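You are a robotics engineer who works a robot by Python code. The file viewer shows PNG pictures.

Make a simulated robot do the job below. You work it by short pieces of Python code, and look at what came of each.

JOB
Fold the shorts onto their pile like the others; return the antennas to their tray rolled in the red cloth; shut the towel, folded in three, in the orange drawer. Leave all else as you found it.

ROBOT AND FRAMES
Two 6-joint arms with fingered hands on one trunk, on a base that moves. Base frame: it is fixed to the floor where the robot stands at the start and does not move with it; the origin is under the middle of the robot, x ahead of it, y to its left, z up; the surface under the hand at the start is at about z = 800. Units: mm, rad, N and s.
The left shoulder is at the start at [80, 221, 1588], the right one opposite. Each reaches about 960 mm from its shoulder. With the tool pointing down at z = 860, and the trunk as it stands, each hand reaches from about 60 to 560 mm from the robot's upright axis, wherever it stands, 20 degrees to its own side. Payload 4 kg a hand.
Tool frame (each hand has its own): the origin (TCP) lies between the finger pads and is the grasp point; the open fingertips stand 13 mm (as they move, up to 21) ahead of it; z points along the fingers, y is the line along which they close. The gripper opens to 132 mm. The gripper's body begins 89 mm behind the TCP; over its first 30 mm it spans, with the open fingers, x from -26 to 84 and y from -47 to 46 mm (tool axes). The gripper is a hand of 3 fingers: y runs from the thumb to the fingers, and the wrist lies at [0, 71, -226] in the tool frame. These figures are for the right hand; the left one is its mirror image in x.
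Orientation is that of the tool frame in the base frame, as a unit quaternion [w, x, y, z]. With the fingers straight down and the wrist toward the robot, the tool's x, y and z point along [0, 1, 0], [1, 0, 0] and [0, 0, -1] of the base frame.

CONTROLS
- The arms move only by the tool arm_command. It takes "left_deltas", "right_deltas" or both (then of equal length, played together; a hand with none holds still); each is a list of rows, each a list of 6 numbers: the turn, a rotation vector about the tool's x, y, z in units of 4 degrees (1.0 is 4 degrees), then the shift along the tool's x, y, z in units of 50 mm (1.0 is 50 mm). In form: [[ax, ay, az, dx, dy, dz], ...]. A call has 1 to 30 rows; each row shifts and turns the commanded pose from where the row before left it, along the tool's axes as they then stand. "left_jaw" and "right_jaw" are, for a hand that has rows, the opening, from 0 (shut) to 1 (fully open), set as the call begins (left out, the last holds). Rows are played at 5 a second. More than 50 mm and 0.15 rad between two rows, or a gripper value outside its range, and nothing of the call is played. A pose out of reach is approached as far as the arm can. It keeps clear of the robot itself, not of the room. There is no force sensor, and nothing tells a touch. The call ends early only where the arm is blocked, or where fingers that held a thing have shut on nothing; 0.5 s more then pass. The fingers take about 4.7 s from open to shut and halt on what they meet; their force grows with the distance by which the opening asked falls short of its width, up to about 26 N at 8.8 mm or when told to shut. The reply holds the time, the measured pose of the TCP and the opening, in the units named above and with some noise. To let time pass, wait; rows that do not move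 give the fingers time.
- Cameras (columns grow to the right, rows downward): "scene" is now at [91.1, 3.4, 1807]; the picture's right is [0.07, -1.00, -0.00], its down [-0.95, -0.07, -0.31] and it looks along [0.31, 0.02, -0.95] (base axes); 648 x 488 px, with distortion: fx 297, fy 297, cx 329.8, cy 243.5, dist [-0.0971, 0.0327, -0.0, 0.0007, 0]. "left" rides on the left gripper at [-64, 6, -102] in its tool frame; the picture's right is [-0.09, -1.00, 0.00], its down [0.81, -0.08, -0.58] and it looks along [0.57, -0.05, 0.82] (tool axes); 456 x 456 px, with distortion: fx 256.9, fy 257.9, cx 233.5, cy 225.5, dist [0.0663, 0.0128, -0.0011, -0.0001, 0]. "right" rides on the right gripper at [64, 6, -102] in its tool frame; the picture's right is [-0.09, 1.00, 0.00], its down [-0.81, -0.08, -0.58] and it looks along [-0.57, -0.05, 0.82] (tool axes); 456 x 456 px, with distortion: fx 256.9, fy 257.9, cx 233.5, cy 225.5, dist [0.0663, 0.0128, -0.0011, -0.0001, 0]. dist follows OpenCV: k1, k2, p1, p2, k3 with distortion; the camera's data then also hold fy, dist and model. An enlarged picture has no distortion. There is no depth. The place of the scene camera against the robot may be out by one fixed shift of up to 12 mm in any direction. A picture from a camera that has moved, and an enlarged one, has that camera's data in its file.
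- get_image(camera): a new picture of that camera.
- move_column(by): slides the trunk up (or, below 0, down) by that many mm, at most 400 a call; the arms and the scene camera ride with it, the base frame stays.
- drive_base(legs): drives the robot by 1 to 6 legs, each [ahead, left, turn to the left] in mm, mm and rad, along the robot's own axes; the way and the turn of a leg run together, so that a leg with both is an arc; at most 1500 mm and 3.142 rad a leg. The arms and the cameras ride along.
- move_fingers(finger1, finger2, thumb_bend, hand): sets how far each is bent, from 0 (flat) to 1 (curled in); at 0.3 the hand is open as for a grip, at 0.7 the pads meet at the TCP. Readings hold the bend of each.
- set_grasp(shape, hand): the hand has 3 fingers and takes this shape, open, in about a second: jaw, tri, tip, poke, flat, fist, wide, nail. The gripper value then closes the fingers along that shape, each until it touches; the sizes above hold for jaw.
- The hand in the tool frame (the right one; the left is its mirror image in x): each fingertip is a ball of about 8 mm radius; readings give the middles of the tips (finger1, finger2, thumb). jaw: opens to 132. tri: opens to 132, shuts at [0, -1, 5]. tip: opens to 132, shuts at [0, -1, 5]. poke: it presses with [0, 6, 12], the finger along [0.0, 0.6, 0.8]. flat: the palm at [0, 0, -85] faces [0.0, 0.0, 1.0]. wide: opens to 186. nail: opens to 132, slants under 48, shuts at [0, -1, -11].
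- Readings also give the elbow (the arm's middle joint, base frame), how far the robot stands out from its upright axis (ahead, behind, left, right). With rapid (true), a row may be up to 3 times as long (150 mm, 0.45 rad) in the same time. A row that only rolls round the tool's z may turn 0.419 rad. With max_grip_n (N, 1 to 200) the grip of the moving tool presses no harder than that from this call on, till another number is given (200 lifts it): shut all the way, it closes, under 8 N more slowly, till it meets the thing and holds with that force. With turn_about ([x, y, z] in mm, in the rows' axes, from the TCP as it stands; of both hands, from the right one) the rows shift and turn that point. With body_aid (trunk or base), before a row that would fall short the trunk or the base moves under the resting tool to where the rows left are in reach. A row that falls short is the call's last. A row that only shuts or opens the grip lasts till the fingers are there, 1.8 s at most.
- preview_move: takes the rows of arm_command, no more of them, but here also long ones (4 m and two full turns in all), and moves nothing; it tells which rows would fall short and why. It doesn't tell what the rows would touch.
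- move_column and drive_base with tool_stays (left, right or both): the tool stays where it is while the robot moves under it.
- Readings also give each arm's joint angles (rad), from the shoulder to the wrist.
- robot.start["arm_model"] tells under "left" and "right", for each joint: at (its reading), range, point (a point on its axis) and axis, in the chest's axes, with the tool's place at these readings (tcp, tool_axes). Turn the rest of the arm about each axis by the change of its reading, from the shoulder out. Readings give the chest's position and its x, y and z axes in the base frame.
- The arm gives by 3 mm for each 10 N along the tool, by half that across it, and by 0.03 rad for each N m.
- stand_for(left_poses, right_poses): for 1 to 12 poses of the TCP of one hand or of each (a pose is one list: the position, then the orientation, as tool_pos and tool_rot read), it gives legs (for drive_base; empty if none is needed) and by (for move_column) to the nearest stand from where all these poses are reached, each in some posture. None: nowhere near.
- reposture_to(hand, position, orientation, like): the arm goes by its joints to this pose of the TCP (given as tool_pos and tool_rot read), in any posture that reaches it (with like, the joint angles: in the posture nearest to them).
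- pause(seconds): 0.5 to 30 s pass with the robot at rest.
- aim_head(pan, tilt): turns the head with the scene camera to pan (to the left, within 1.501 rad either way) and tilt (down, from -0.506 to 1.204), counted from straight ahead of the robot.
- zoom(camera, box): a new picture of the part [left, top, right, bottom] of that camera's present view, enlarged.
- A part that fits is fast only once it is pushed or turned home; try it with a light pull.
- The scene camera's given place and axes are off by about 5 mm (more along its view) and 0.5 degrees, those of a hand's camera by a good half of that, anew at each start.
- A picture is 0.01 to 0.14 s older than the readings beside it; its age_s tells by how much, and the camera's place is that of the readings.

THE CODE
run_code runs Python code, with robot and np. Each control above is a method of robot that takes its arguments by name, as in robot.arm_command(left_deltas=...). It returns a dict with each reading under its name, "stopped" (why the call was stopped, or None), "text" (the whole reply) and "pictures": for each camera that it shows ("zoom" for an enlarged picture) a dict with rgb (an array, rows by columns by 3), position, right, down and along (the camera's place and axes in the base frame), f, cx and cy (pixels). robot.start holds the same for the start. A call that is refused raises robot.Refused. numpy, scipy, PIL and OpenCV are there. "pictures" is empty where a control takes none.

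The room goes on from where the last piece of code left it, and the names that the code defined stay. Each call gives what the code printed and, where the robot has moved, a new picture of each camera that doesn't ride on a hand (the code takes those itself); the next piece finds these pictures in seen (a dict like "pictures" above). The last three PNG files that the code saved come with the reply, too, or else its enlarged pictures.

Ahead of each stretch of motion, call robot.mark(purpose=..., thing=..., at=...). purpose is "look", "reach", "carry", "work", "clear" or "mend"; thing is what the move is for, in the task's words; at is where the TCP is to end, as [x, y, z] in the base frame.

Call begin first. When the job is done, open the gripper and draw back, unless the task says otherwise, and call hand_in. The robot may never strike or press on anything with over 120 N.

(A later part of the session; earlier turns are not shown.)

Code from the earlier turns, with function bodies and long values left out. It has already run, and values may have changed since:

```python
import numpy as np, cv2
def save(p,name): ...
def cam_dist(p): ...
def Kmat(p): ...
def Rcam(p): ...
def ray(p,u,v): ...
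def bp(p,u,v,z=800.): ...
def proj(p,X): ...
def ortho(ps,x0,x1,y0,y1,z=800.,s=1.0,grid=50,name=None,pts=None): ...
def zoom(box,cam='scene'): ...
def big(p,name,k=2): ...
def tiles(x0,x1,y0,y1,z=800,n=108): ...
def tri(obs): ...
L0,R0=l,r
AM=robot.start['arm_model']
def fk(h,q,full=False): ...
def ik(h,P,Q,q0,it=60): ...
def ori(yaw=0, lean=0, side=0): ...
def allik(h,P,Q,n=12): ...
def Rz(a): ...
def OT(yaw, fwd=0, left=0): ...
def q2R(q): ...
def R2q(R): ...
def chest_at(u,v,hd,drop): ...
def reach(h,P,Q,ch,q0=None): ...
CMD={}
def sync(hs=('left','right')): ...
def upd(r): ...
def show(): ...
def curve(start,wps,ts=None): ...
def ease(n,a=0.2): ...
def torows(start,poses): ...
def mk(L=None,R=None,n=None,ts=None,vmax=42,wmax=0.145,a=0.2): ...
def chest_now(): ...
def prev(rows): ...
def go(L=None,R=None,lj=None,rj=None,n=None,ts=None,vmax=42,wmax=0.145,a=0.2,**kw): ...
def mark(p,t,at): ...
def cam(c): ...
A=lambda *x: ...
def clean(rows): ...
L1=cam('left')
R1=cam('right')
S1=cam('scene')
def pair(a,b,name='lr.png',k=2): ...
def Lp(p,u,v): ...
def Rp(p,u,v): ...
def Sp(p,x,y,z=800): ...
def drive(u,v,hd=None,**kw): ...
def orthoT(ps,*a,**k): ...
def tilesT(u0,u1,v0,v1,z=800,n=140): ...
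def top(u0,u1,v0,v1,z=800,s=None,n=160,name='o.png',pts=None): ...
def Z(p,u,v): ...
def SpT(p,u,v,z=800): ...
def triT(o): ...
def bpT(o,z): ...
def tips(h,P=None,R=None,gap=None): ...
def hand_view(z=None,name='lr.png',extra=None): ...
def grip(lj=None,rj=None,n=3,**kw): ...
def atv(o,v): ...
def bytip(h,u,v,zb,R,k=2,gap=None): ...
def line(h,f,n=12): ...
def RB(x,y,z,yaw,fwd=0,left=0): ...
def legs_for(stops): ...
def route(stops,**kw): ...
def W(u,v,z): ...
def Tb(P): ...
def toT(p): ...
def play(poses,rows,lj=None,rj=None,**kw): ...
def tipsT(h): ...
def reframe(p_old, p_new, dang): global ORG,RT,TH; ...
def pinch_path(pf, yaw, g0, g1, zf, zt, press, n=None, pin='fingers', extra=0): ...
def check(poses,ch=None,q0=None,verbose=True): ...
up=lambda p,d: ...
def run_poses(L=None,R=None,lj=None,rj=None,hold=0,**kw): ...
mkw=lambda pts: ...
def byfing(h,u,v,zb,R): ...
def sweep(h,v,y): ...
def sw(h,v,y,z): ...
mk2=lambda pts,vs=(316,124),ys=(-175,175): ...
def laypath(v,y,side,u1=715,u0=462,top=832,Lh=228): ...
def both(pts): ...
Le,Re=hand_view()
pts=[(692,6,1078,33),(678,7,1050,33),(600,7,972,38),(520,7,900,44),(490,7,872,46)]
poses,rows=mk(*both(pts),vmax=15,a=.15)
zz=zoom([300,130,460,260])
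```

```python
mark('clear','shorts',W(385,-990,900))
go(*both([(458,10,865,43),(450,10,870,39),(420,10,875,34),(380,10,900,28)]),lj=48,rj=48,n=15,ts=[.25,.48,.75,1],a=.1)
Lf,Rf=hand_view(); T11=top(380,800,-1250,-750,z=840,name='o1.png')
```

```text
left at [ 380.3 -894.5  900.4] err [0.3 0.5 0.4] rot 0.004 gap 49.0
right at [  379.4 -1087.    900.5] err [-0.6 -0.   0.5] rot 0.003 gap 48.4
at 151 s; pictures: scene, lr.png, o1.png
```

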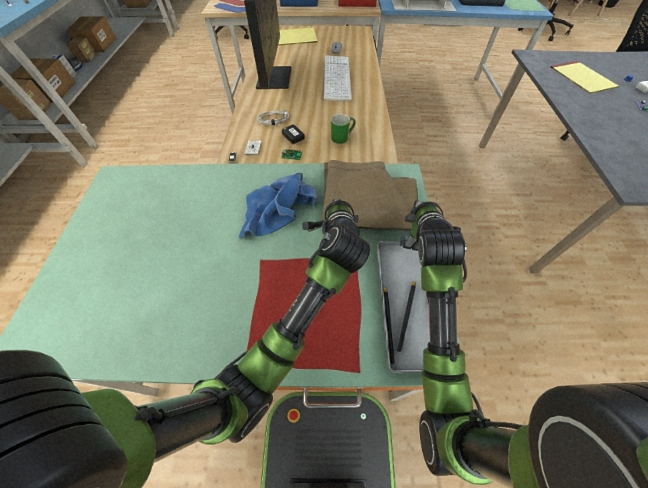

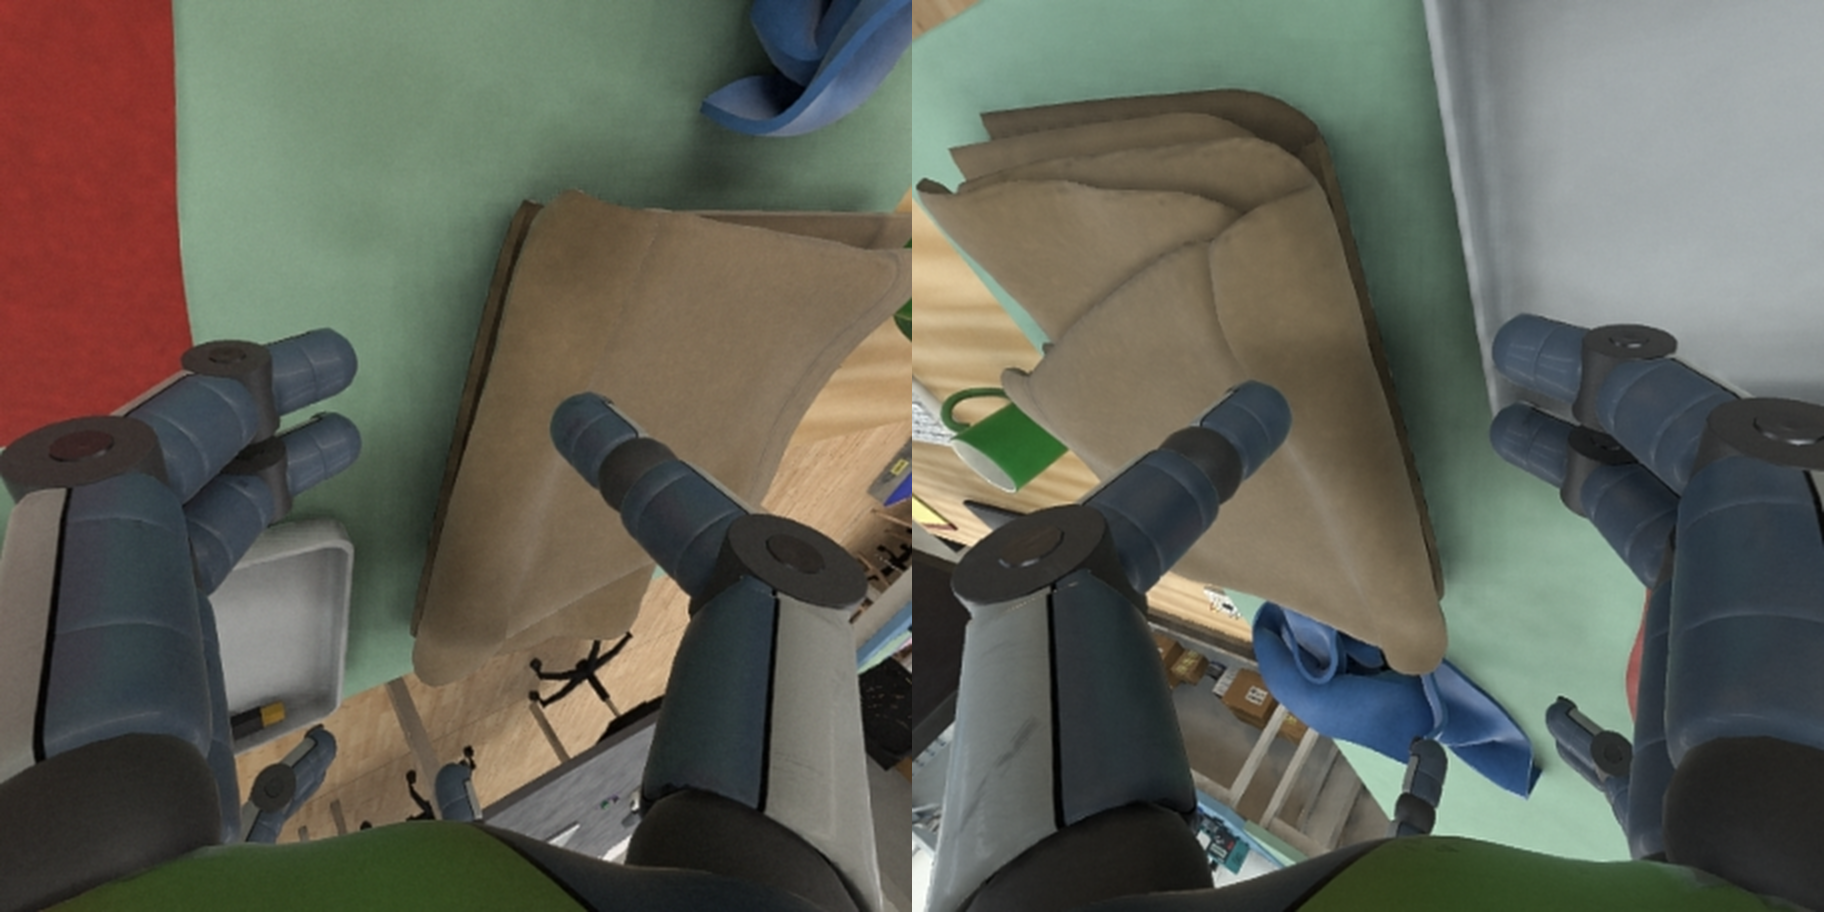

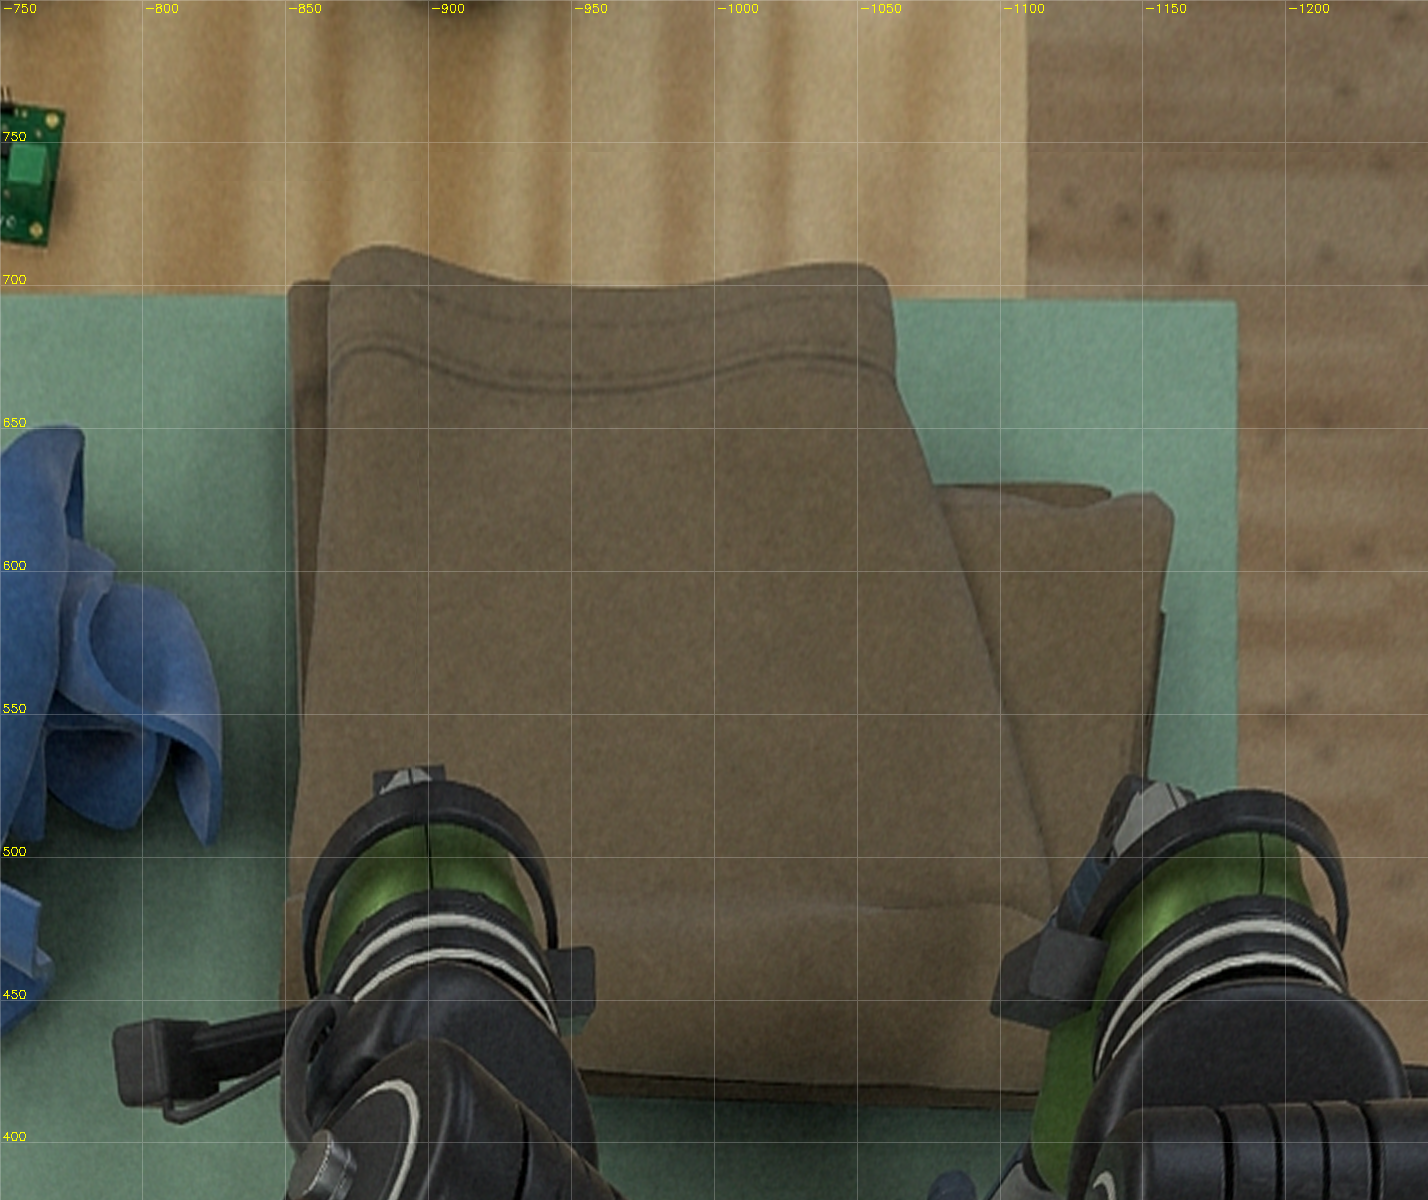

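```python
def F0(P): return (Rz(np.radians(9.65))@np.array(P))-A(424,884,0)
ends=dict(A1=((1310,422),(1683,246)),A2=((1184,309),(1607,239)),A3=((1152,220),None),A4=((926,293),(1302,43)))
for k,(a,b) in ends.items():
    print(k,F0(bp(*Rp(R1,*a),809)).round(0),F0(bp(*Rp(R1,*b),809)).round(0) if b else '')
for nm,o in dict(A1end=[Rp(R1,1683,246),Rp(R0,1446,191),Sp(S1,439,-223)],A2end=[Rp(R1,1607,239),Rp(R0,1527,268),Sp(S1,465,-247)],A4end=[Rp(R1,1302,43),Rp(R0,1645,550)],A4tip=[Rp(R1,926,293),Lp(L1,369,803)],A2tip=[Rp(R1,1184,309),Lp(L1,317,759)],rim=[Rp(R1,1742,245),Rp(R0,1382,153),Sp(S1,422,-213)]).items():
    X,e=tri(o); print(nm,F0(X).round(1),e)
print('A3end',F0(bp(*Rp(R0,1412,506),809)).round(0))
# thickness
for a,b in (((1400,259),(1405,289)),((1330,94),(1346,119))):
    print(np.linalg.norm(bp(*Rp(R1,*a),809)-bp(*Rp(R1,*b),809)))
T12=top(-50,450,-1230,-630,z=805,name='o1.png',n=130)
```

```text
A1 [  238. -1029.   809.] [   43. -1028.   809.]
A2 [  257. -1110.   809.] [   71. -1047.   809.]
A3 [  243. -1146.   809.] 
A4 [  354. -1166.   809.] [  154. -1165.   809.]
A1end [   44.5 -1028.3   808.9] [1.2, 2.8, 1.7]
A2end [   72.6 -1047.2   810.2] [1.3, 2.3, 1.0]
A4end [  155.3 -1164.7   806.2] [1.4, 1.4]
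A4tip [  349.7 -1166.6   807.5] [4.2, 4.2]
A2tip [  256.3 -1110.3   807.3] [1.4, 1.4]
rim [   25.3 -1020.    813.9] [1.2, 3.3, 2.6]
A3end [   51. -1144.   809.]
13.687713550964707
9.462797196924207
at 151 s; pictures: o1.png
```

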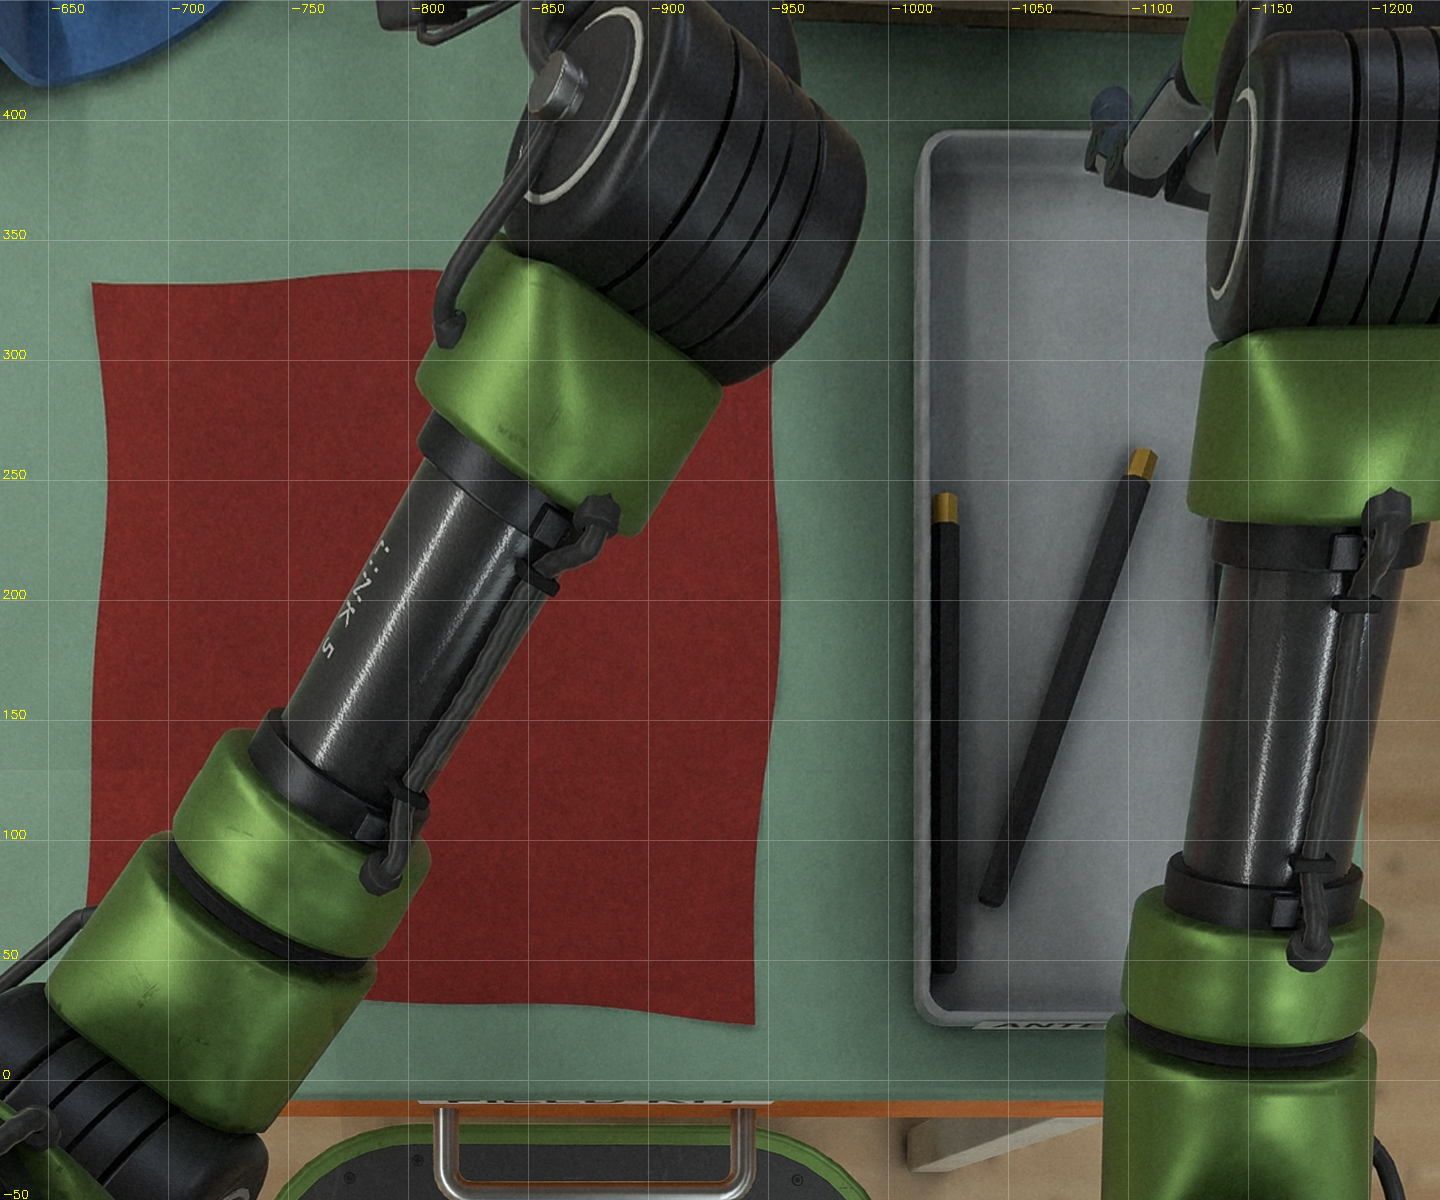

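```python
def survey(st,items):
    ch=chest_at(*st); print(st)
    for nm,h,P,R in items:
        c,Rc_=ch; q0=A(0,.3,0,1.5,-.4,-1.3,-2.3); q,e=reach(h,P,R,ch,q0); rg=np.array(AM[h]['range'])
        mg=np.delete(np.minimum(q-rg[:,0],rg[:,1]-q),2); wr=fk(h,q,True)[2][5]
        print('  %-10s %-5s err %.0f minmargin %.2f (j%d)'%(nm,h,e,mg.min(),mg.argmin()+1),q.round(2),'wrist',wr.round(0))
items=[('A2','right',W(164,-1079,818),OT(71)),('A3','right',W(140,-1145,818),OT(90)),('A4','right',W(253,-1160,818),OT(90)),('A1','right',W(140,-1030,818),OT(90)),
('place','right',W(110,-808,820),OT(180)),('nearL','left',W(45,-713,816),OT(-174)),('nearR','right',W(45,-903,816),OT(176)),('flapR','right',W(135,-903,850),OT(176,-15)),
('farL','left',W(305,-713,816),OT(-172,-6)),('farR','right',W(305,-903,816),OT(176,-6)),('endL','left',W(0,-713,845),OT(-174,25)),('endR','right',W(0,-903,845),OT(176,25)),('strokeL','left',W(400,-725,830),OT(-172,10))]
for st in [(-370,-840,0,170),(-350,-840,0,210)]: survey(st,items)
```

```text
(-370, -840, 0, 170)
  A2         right err 0 minmargin 0.12 (j5) [-0.11  0.26  0.    1.36 -0.66 -1.89 -1.26] wrist [ 550. -169. -374.]
  A3         right err 0 minmargin 0.38 (j5) [ 0.03  0.12  0.    1.54 -0.7  -1.62 -1.65] wrist [ 503. -231. -374.]
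  A4         right err 0 minmargin 0.51 (j5) [ 0.05  0.46  0.    1.06 -0.7  -1.5  -1.58] wrist [ 616. -246. -374.]
  A1         right err 0 minmargin 0.22 (j5) [-0.24  0.15  0.    1.5  -0.69 -1.79 -1.44] wrist [ 503. -116. -374.]
  place      right err 0 minmargin 0.60 (j6) [-0.67  0.08  0.    1.59 -0.45 -1.13 -2.4 ] wrist [ 402.   35. -372.]
  nearL      left  err 0 minmargin 0.40 (j6) [-0.36 -0.28  0.    1.94 -0.34 -1.05 -2.6 ] wrist [ 338.  123. -376.]
  nearR      right err 0 minmargin 0.57 (j6) [-0.57 -0.2   0.    1.87 -0.44 -1.12 -2.43] wrist [ 337.  -55. -376.]
  flapR      right err 0 minmargin 0.30 (j6) [-0.38  0.17  0.    1.6  -0.2  -1.39 -2.7 ] wrist [ 488.  -55. -331.]
  farL       left  err 0 minmargin 0.26 (j6) [-0.18  0.51  0.    0.99 -0.23 -0.95 -2.74] wrist [ 622.  120. -370.]
  farR       right err 0 minmargin 0.32 (j6) [-0.29  0.57  0.    0.89 -0.26 -0.92 -2.68] wrist [ 621.  -55. -370.]
  endL       left  err 0 minmargin 0.49 (j3) [-0.66 -0.59  0.    2.08 -1.02 -0.79 -1.87] wrist [ 204.  123. -397.]
  endR       right err 0 minmargin 0.56 (j3) [-0.92 -0.46  0.    2.01 -1.06 -1.02 -1.8 ] wrist [ 204.  -55. -398.]
  strokeL    left  err 0 minmargin 0.49 (j6) [-0.19  0.67  0.    0.69 -0.45 -0.56 -2.52] wrist [ 655.  108. -377.]
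(-350, -840, 0, 210)
  A2         right err 0 minmargin 0.01 (j5) [-0.11  0.2   0.    1.55 -0.69 -1.99 -1.34] wrist [ 530. -169. -334.]
  A3         right err 0 minmargin 0.29 (j5) [ 0.03  0.07  0.    1.72 -0.71 -1.72 -1.73] wrist [ 483. -231. -334.]
  A4         right err 0 minmargin 0.39 (j5) [ 0.05  0.38  0.    1.29 -0.7  -1.62 -1.68] wrist [ 596. -246. -334.]
  A1         right err 0 minmargin 0.11 (j5) [-0.25  0.1   0.    1.68 -0.72 -1.89 -1.52] wrist [ 483. -116. -334.]
  place      right err 0 minmargin 0.58 (j6) [-0.7   0.05  0.    1.75 -0.45 -1.26 -2.43] wrist [ 382.   35. -332.]
  nearL      left  err 0 minmargin 0.39 (j6) [-0.39 -0.32  0.    2.09 -0.34 -1.16 -2.61] wrist [ 318.  123. -336.]
  nearR      right err 0 minmargin 0.54 (j3) [-0.6  -0.23  0.    2.02 -0.44 -1.24 -2.44] wrist [ 317.  -55. -336.]
  flapR      right err 0 minmargin 0.30 (j6) [-0.4   0.14  0.    1.76 -0.21 -1.51 -2.71] wrist [ 468.  -55. -291.]
  farL       left  err 0 minmargin 0.23 (j6) [-0.19  0.43  0.    1.23 -0.22 -1.11 -2.78] wrist [ 602.  120. -330.]
  farR       right err 0 minmargin 0.28 (j6) [-0.31  0.48  0.    1.16 -0.24 -1.09 -2.72] wrist [ 601.  -55. -330.]
  endL       left  err 0 minmargin 0.34 (j3) [-0.75 -0.65  0.    2.23 -1.   -0.91 -1.91] wrist [ 184.  123. -357.]
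  endR       right err 0 minmargin 0.42 (j3) [-1.   -0.5   0.    2.15 -1.04 -1.14 -1.85] wrist [ 184.  -55. -358.]
  strokeL    left  err 0 minmargin 0.36 (j6) [-0.2   0.55  0.    1.02 -0.35 -0.76 -2.64] wrist [ 635.  108. -337.]
at 151 s; pictures: none, as the robot has not moved
```

```python
mark('reach','antennas',W(164,-1079,818))
route([(-370,-840,0)]); upd(robot.move_column(by=99)); sync()
Lw=[(W(150,-720,965),OT(-174,15)),(W(90,-590,915),OT(-168,0))]
Rw=[(W(190,-1070,950),OT(125,12)),(W(164,-1079,880),OT(72))]
poses,rows=mk(Lw,Rw,ts=[.5,1],a=.12); check(poses)
if clean(rows): play(poses,rows,lj=42,rj=34)
Lg,Rg=hand_view(803); T13=top(-50,450,-1230,-630,z=805,name='o1.png',n=130)
```

```text
[[-166.06   32.73   -0.  ]]
base T [-364. -840.] hd -0.1
left n 15 maxerr 0.1 bad [] margins [1.24 0.99 0.4  2.14 0.72 0.01] step 0.06 min|j6| 1.08 joint-table 330 end [ 0.05 -0.16  0.    2.14 -0.11 -1.29 -2.99]
right n 15 maxerr 3.6 bad [14] margins [1.72 1.09 0.45 2.1  0.   0.19] step 0.15 min|j6| 0.91 joint-table 305 end [-0.11  0.26  0.    1.55 -0.71 -2.01 -1.4 ]
arm-arm 190
left at [  90.  -591.1  914.4] err [-0.  -1.1 -0.6] rot 0.008 gap 41.2
right at [  164.3 -1078.8   881.2] err [0.3 0.2 1.2] rot 0.018 gap 34.2
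at 159 s; pictures: scene, lr.png, o1.png
```

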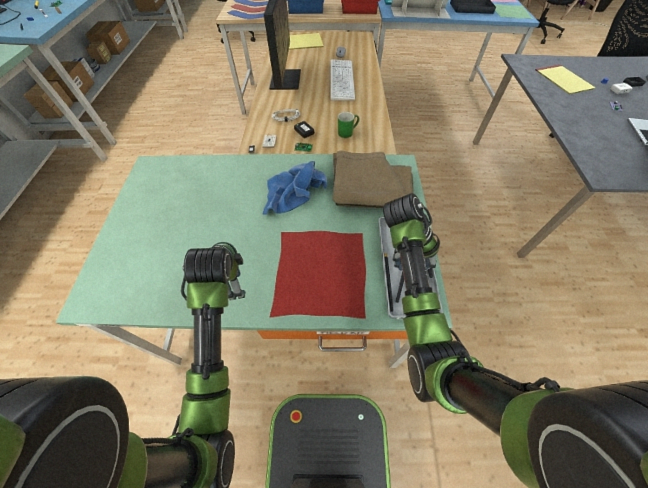

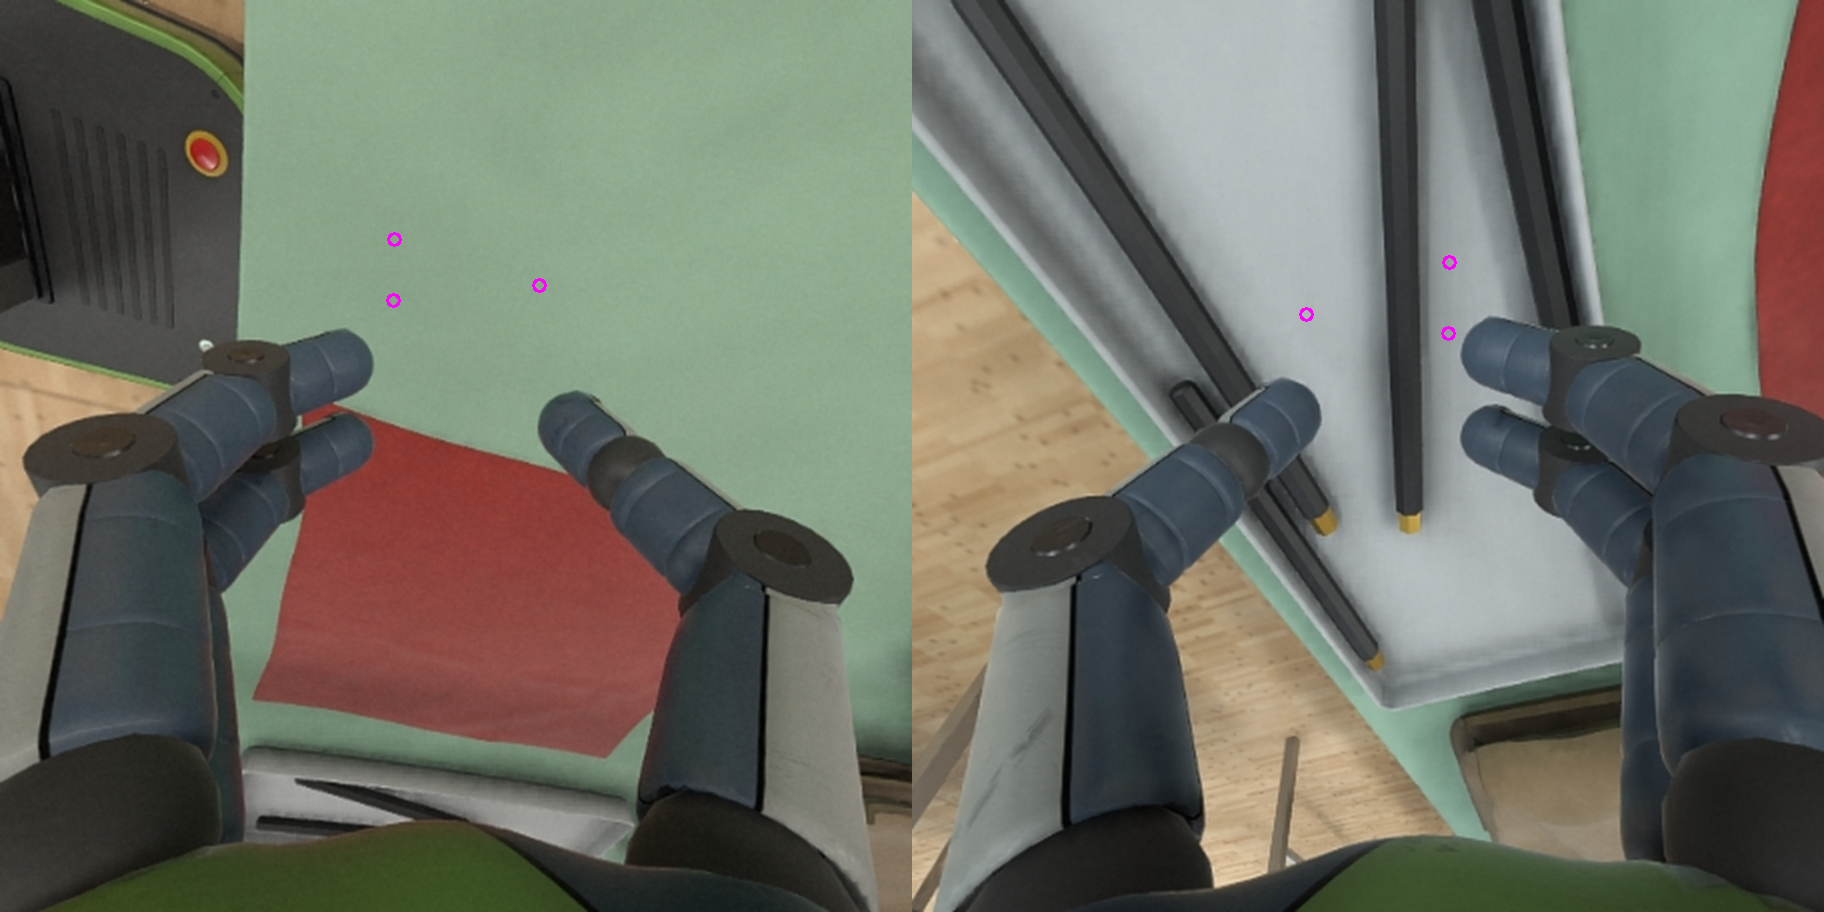

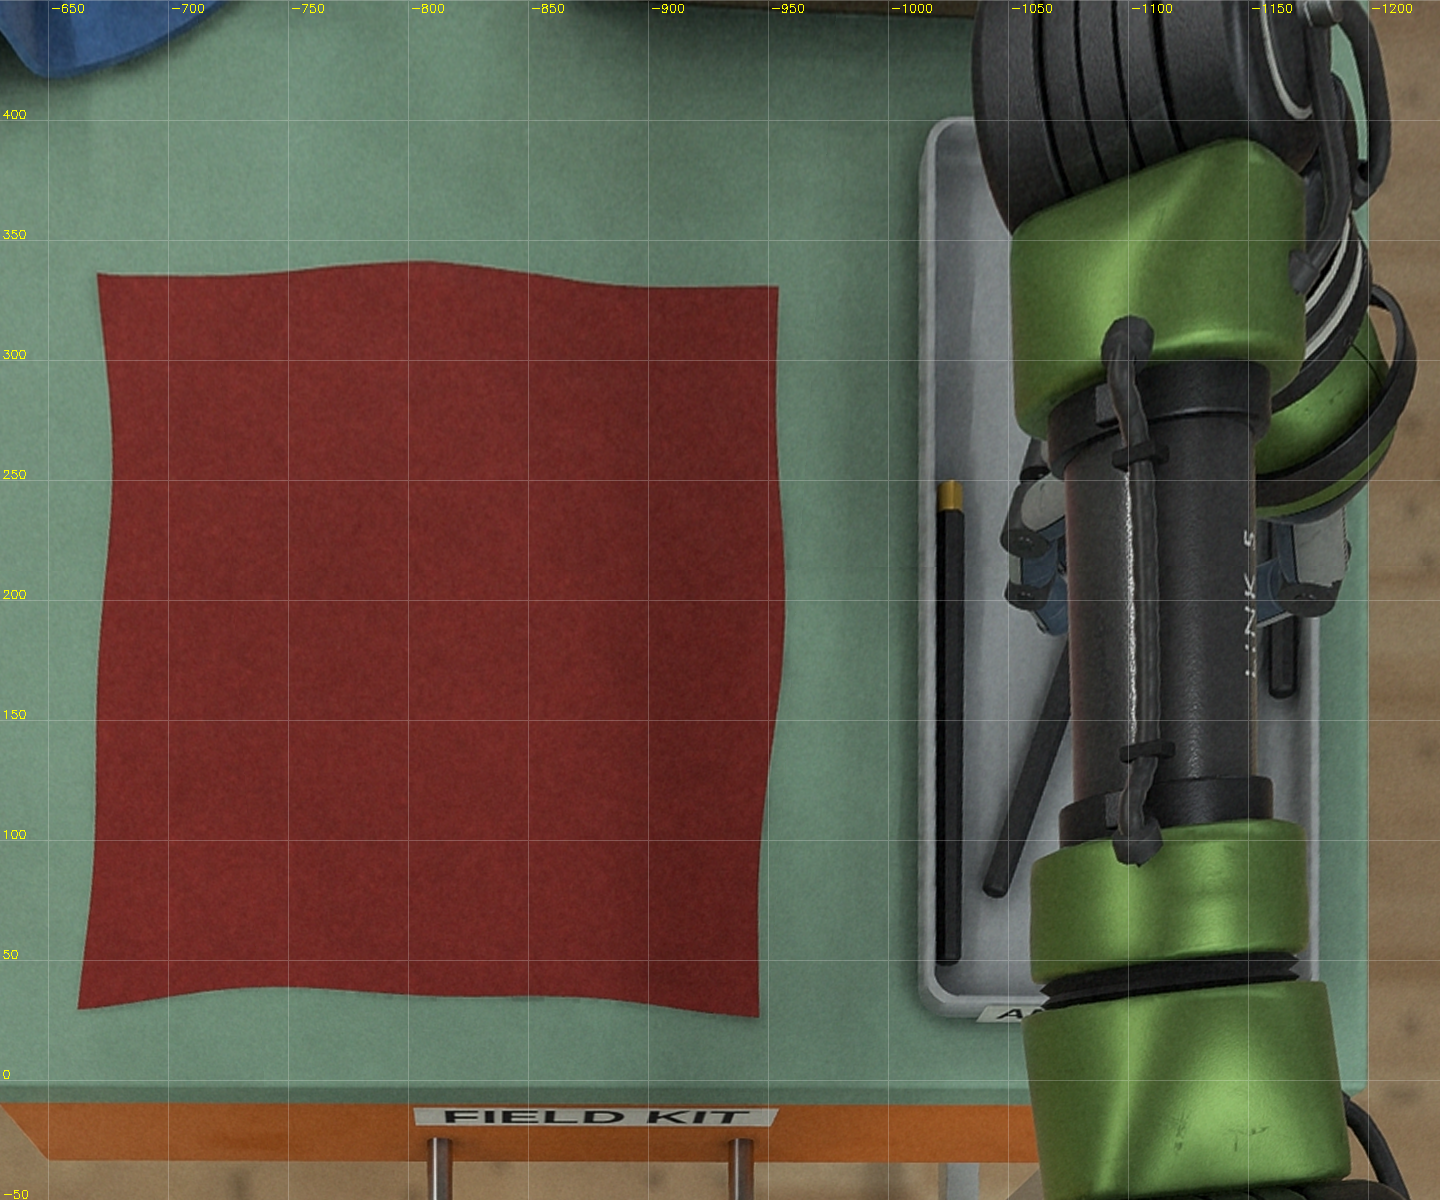

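```python
print('tips proj',proj(Rg,tips('right'))*2+[912,0])
for nm,uv in dict(A2a=(1396,20),A2b=(1403,300),A2tip=(1410,532),A3a=(985,5),A3tip=(1331,532),A4a=(1181,390),A4tip=(1381,668),A1a=(1505,10),A1b=(1555,310)).items(): print(nm,bpT(Rp(Rg,*uv),809))
print('tri A2tip',triT([Rp(Rg,1410,532),SpT(T12[0],261,-1107,805)]))
print('rim corner',triT([Lp(Lg,243,750),SpT(T13[0],30,-1016,805)]),triT([Lp(Lg,628,808),SpT(T13[0],398,-1018,805)]))
zr=zoom([0,0,456,342],'right'); big(zr,'z.png')
zs=zoom([370,280,450,340]); big(zs,'z2.png')
```

```text
tips proj [[1486.28725489  357.53468687]
 [1481.68701744  448.44230679]
 [1272.93275802  424.95643761]]
A2a [   97.  -1046.3   809. ]
A2b [  163.2 -1069.4   809. ]
A2tip [  266.5 -1105.3   809. ]
A3a [   59.5 -1139.    809. ]
A3tip [  252.2 -1139.2   809. ]
A4a [  163.5 -1159.4   809. ]
A4tip [  361.4 -1158.8   809. ]
A1a [  106.1 -1020.6   809. ]
A1b [  186.8 -1022.4   809. ]
tri A2tip (array([  251.8, -1100.8,   824.8]), [0.1, 0.1])
rim corner (array([   29.5, -1016.1,   802.6]), [1.3, 1.3]) (array([  386.8, -1018.8,   806.6]), [8.2, 8.2])
at 159 s; pictures: z.png, z2.png
```

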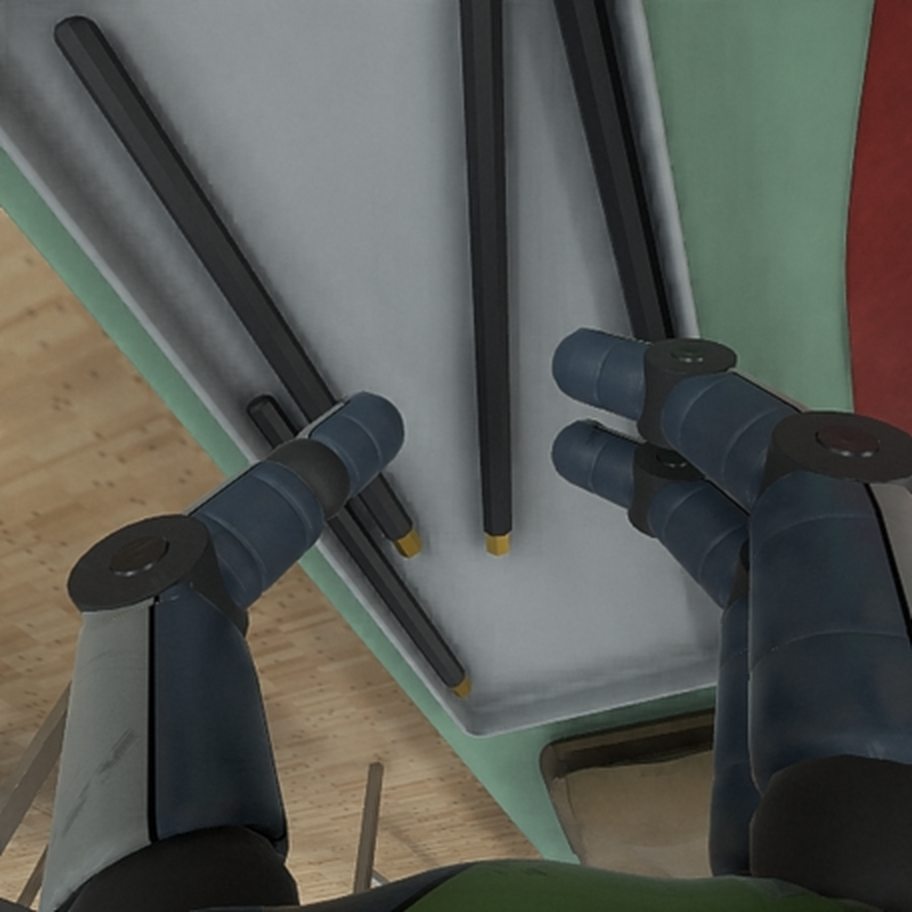

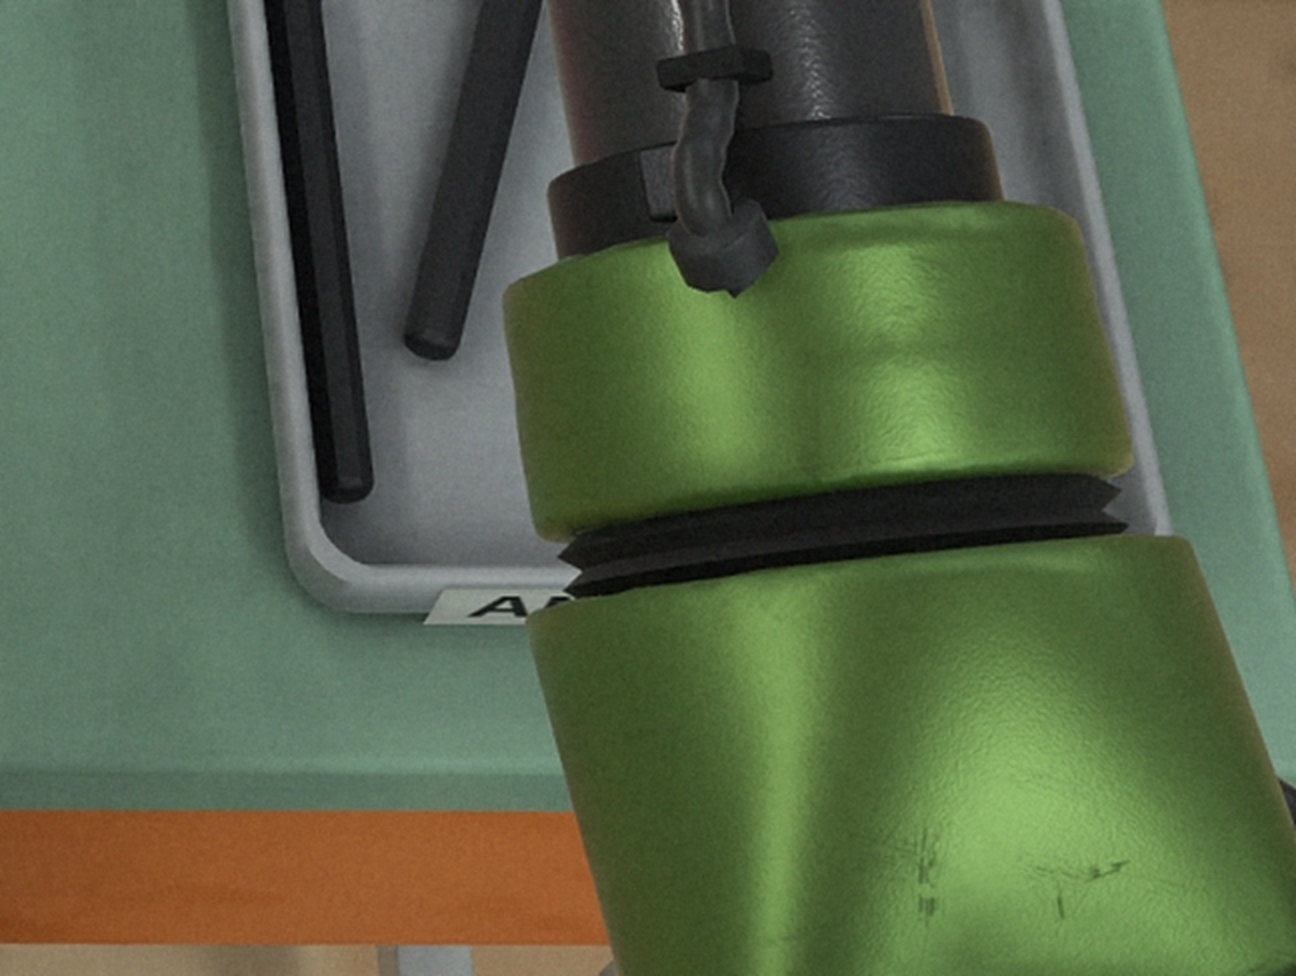

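```python
print('L tips proj',(proj(Lg,tips('left'))*2+.5).round(0),'seen (336,365),(340,446),(573,425)')
CORR={'right':(-3.0,2.0),'left':(0,0)}
d=(A(336,365)+A(340,446)+A(573,425))/3-(proj(Lg,tips('left'))*2+.5).mean(0); CORR['left']=tuple(-d/514*120); print(CORR)
def cam(c):
    p=dict(robot.get_image(camera=c)['pictures'][c])
    if c in CORR: p['position']=np.array(p['position'])+CORR[c][0]*np.array(p['right'])+CORR[c][1]*np.array(p['down'])
    return p
Rg=cam('right')
a,b=bpT(Rp(Rg,1396,20),809),bpT(Rp(Rg,1410,532),809); dirn=(b-a)/np.linalg.norm(b-a); ctr=b-dirn*97; yaw=np.degrees(np.arctan2(dirn[1],dirn[0]))+90
print(a,b,ctr,yaw)
for nm,uv in dict(A3a=(985,5),A3tip=(1331,532),A4a=(1181,390),A4tip=(1381,668),A1a=(1505,10),A1b=(1555,310)).items(): print(nm,bpT(Rp(Rg,*uv),809))
sync(['right'])
go(None,[(W(ctr[0],ctr[1],845),OT(yaw)),(W(ctr[0],ctr[1],826),OT(yaw)),(W(ctr[0],ctr[1],816.5),OT(yaw))],n=8,ts=[.45,.72,1])
print(tipsT('right')); _=hand_view()
```

```text
L tips proj [[340. 359.]
 [345. 444.]
 [589. 427.]] seen (336,365),(340,446),(573,425)
{'right': (-3.0, 2.0), 'left': (np.float64(1.9430445403746173), np.float64(-0.5028233320987641))}
[   97.3 -1049.7   809. ] [  267.9 -1109.    809. ] [  176.27729182 -1077.15224739   809.        ] 70.83271636163006
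A3a [   59.6 -1142.9   809. ]
A3tip [  253.6 -1143.2   809. ]
A4a [  164.2 -1163.5   809. ]
A4tip [  363.5 -1162.9   809. ]
A1a [  106.4 -1023.8   809. ]
A1b [  187.7 -1025.6   809. ]
right at [  176.2 -1077.1   818.3] err [-0.   0.   1.8] rot 0.003 gap 34.4
[[  172.3 -1049.2   814.2]
 [  195.7 -1057.7   813.9]
 [  167.8 -1101.8   814.2]]
at 161 s; pictures: scene, lr.png
```

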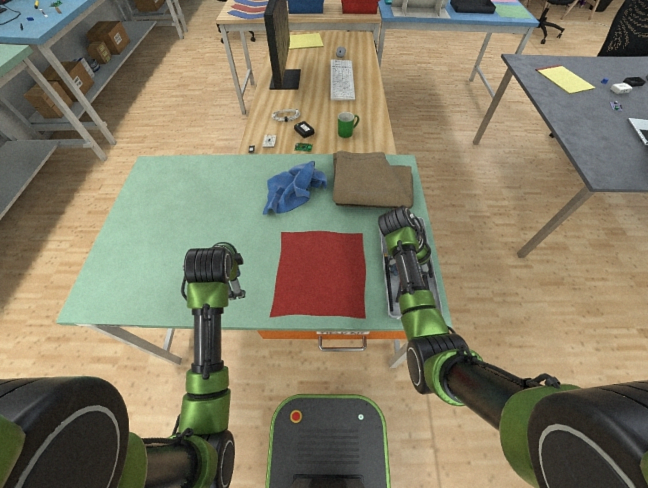

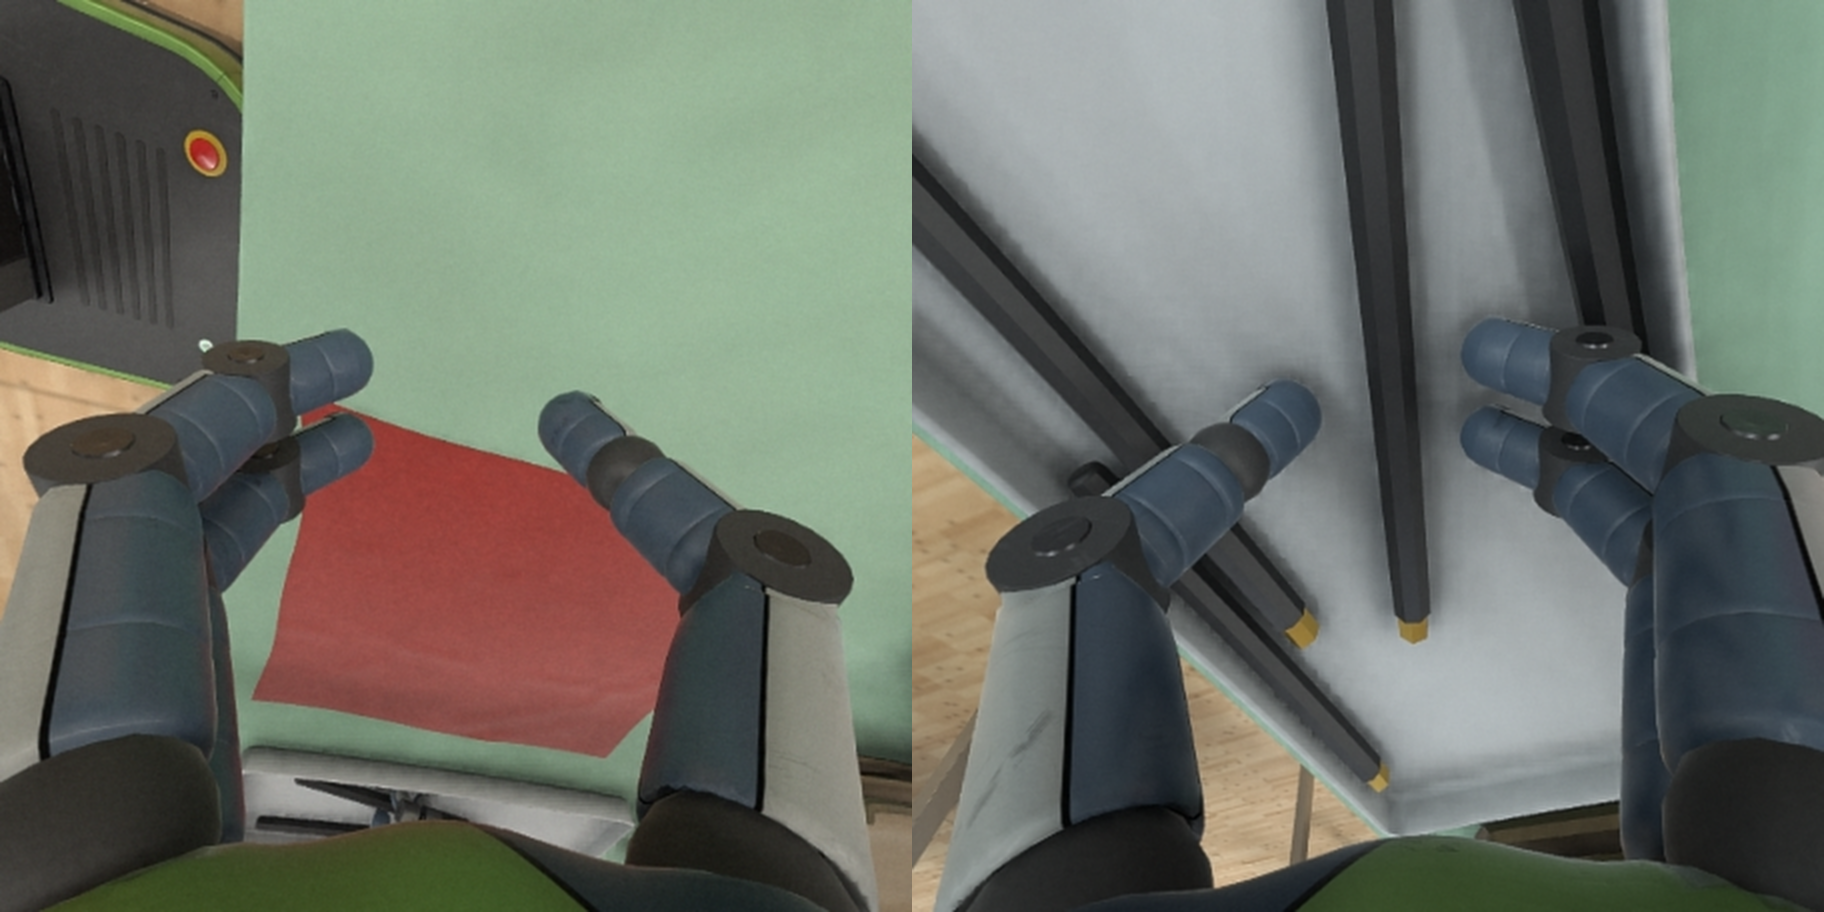

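```python
Rh=cam('right')
print(triT([Rp(Rg,1410,532),Rp(Rh,1414,641)]),triT([Rp(Rg,1331,532),Rp(Rh,1310,642)]),triT([Rp(Rg,1381,668),Rp(Rh,1383,785)]))
p=CMD['right']; run_poses(None,[up(p,1.2)]*6,rj=0,max_grip_n=10); print(tipsT('right'))
mark('carry','antennas',W(110,-806,816))
p=CMD['right']; run_poses(None,[up(p,d) for d in(4,11,20,30)],rj=0)
_=hand_view()
```

```text
(array([  262.7, -1107.2,   814.7]), [0.2, 0.2]) (array([  250.6, -1141.1,   812.8]), [0.3, 0.3]) (array([  358.8, -1161.4,   812. ]), [0.3, 0.3])
right at [  176.1 -1077.    817.9] err [-0.2  0.2  0.2] rot 0.002 gap 9.2
[[  168.4 -1062.8   813.1]
 [  191.6 -1070.8   813. ]
 [  171.9 -1089.    815.6]]
right at [  175.8 -1077.    847.8] err [-0.5  0.1  0.1] rot 0.004 gap 7.3
at 164 s; pictures: scene, lr.png
```

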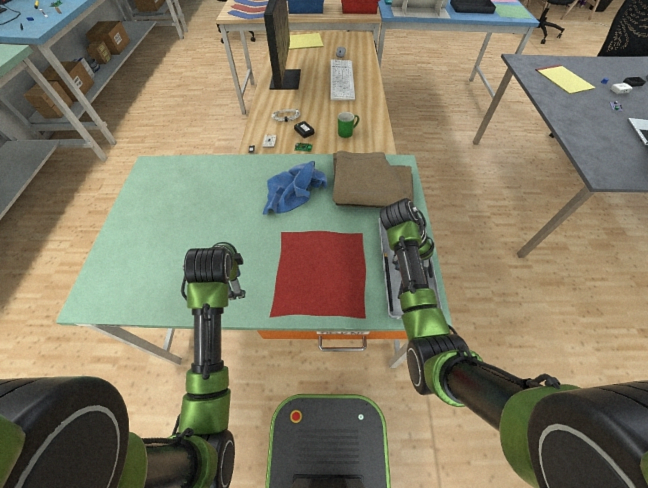

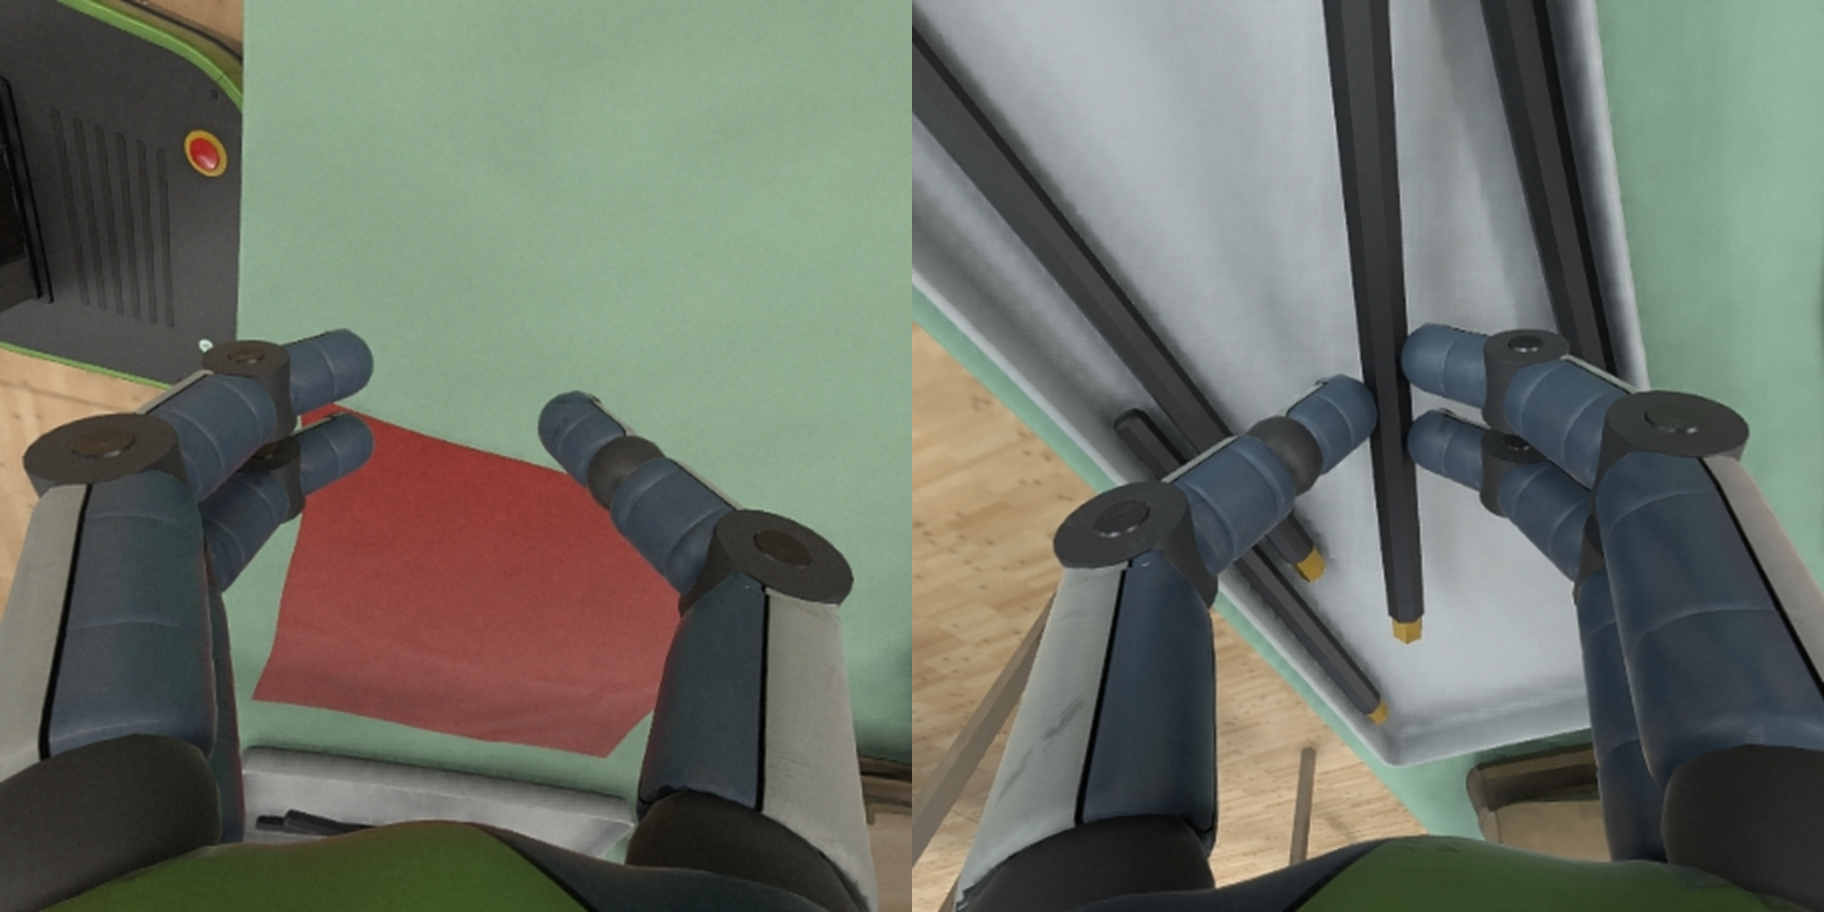

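```python
Rw=[(W(168,-1040,872),OT(88)),(W(142,-850,868),OT(160)),(W(135,-802,838),OT(180)),(W(135,-800,817.2),OT(180))]
poses,rows=mk(None,Rw,wmax=.12,ts=[.2,.68,.87,1],a=.1); check(poses)
if clean(rows): play(poses,rows,rj=0)
_=hand_view()
```

```text
right n 24 maxerr 0.1 bad [] margins [1.23 1.29 0.9  2.14 0.06 0.57] step 0.08 min|j6| 1.11 joint-table 243 end [-0.64  0.14  0.    1.51 -0.44 -1.11 -2.41]
right at [ 134.8 -799.7  816.5] err [-0.2  0.3 -0.7] rot 0.004 gap 8.4
at 169 s; pictures: scene, lr.png
```

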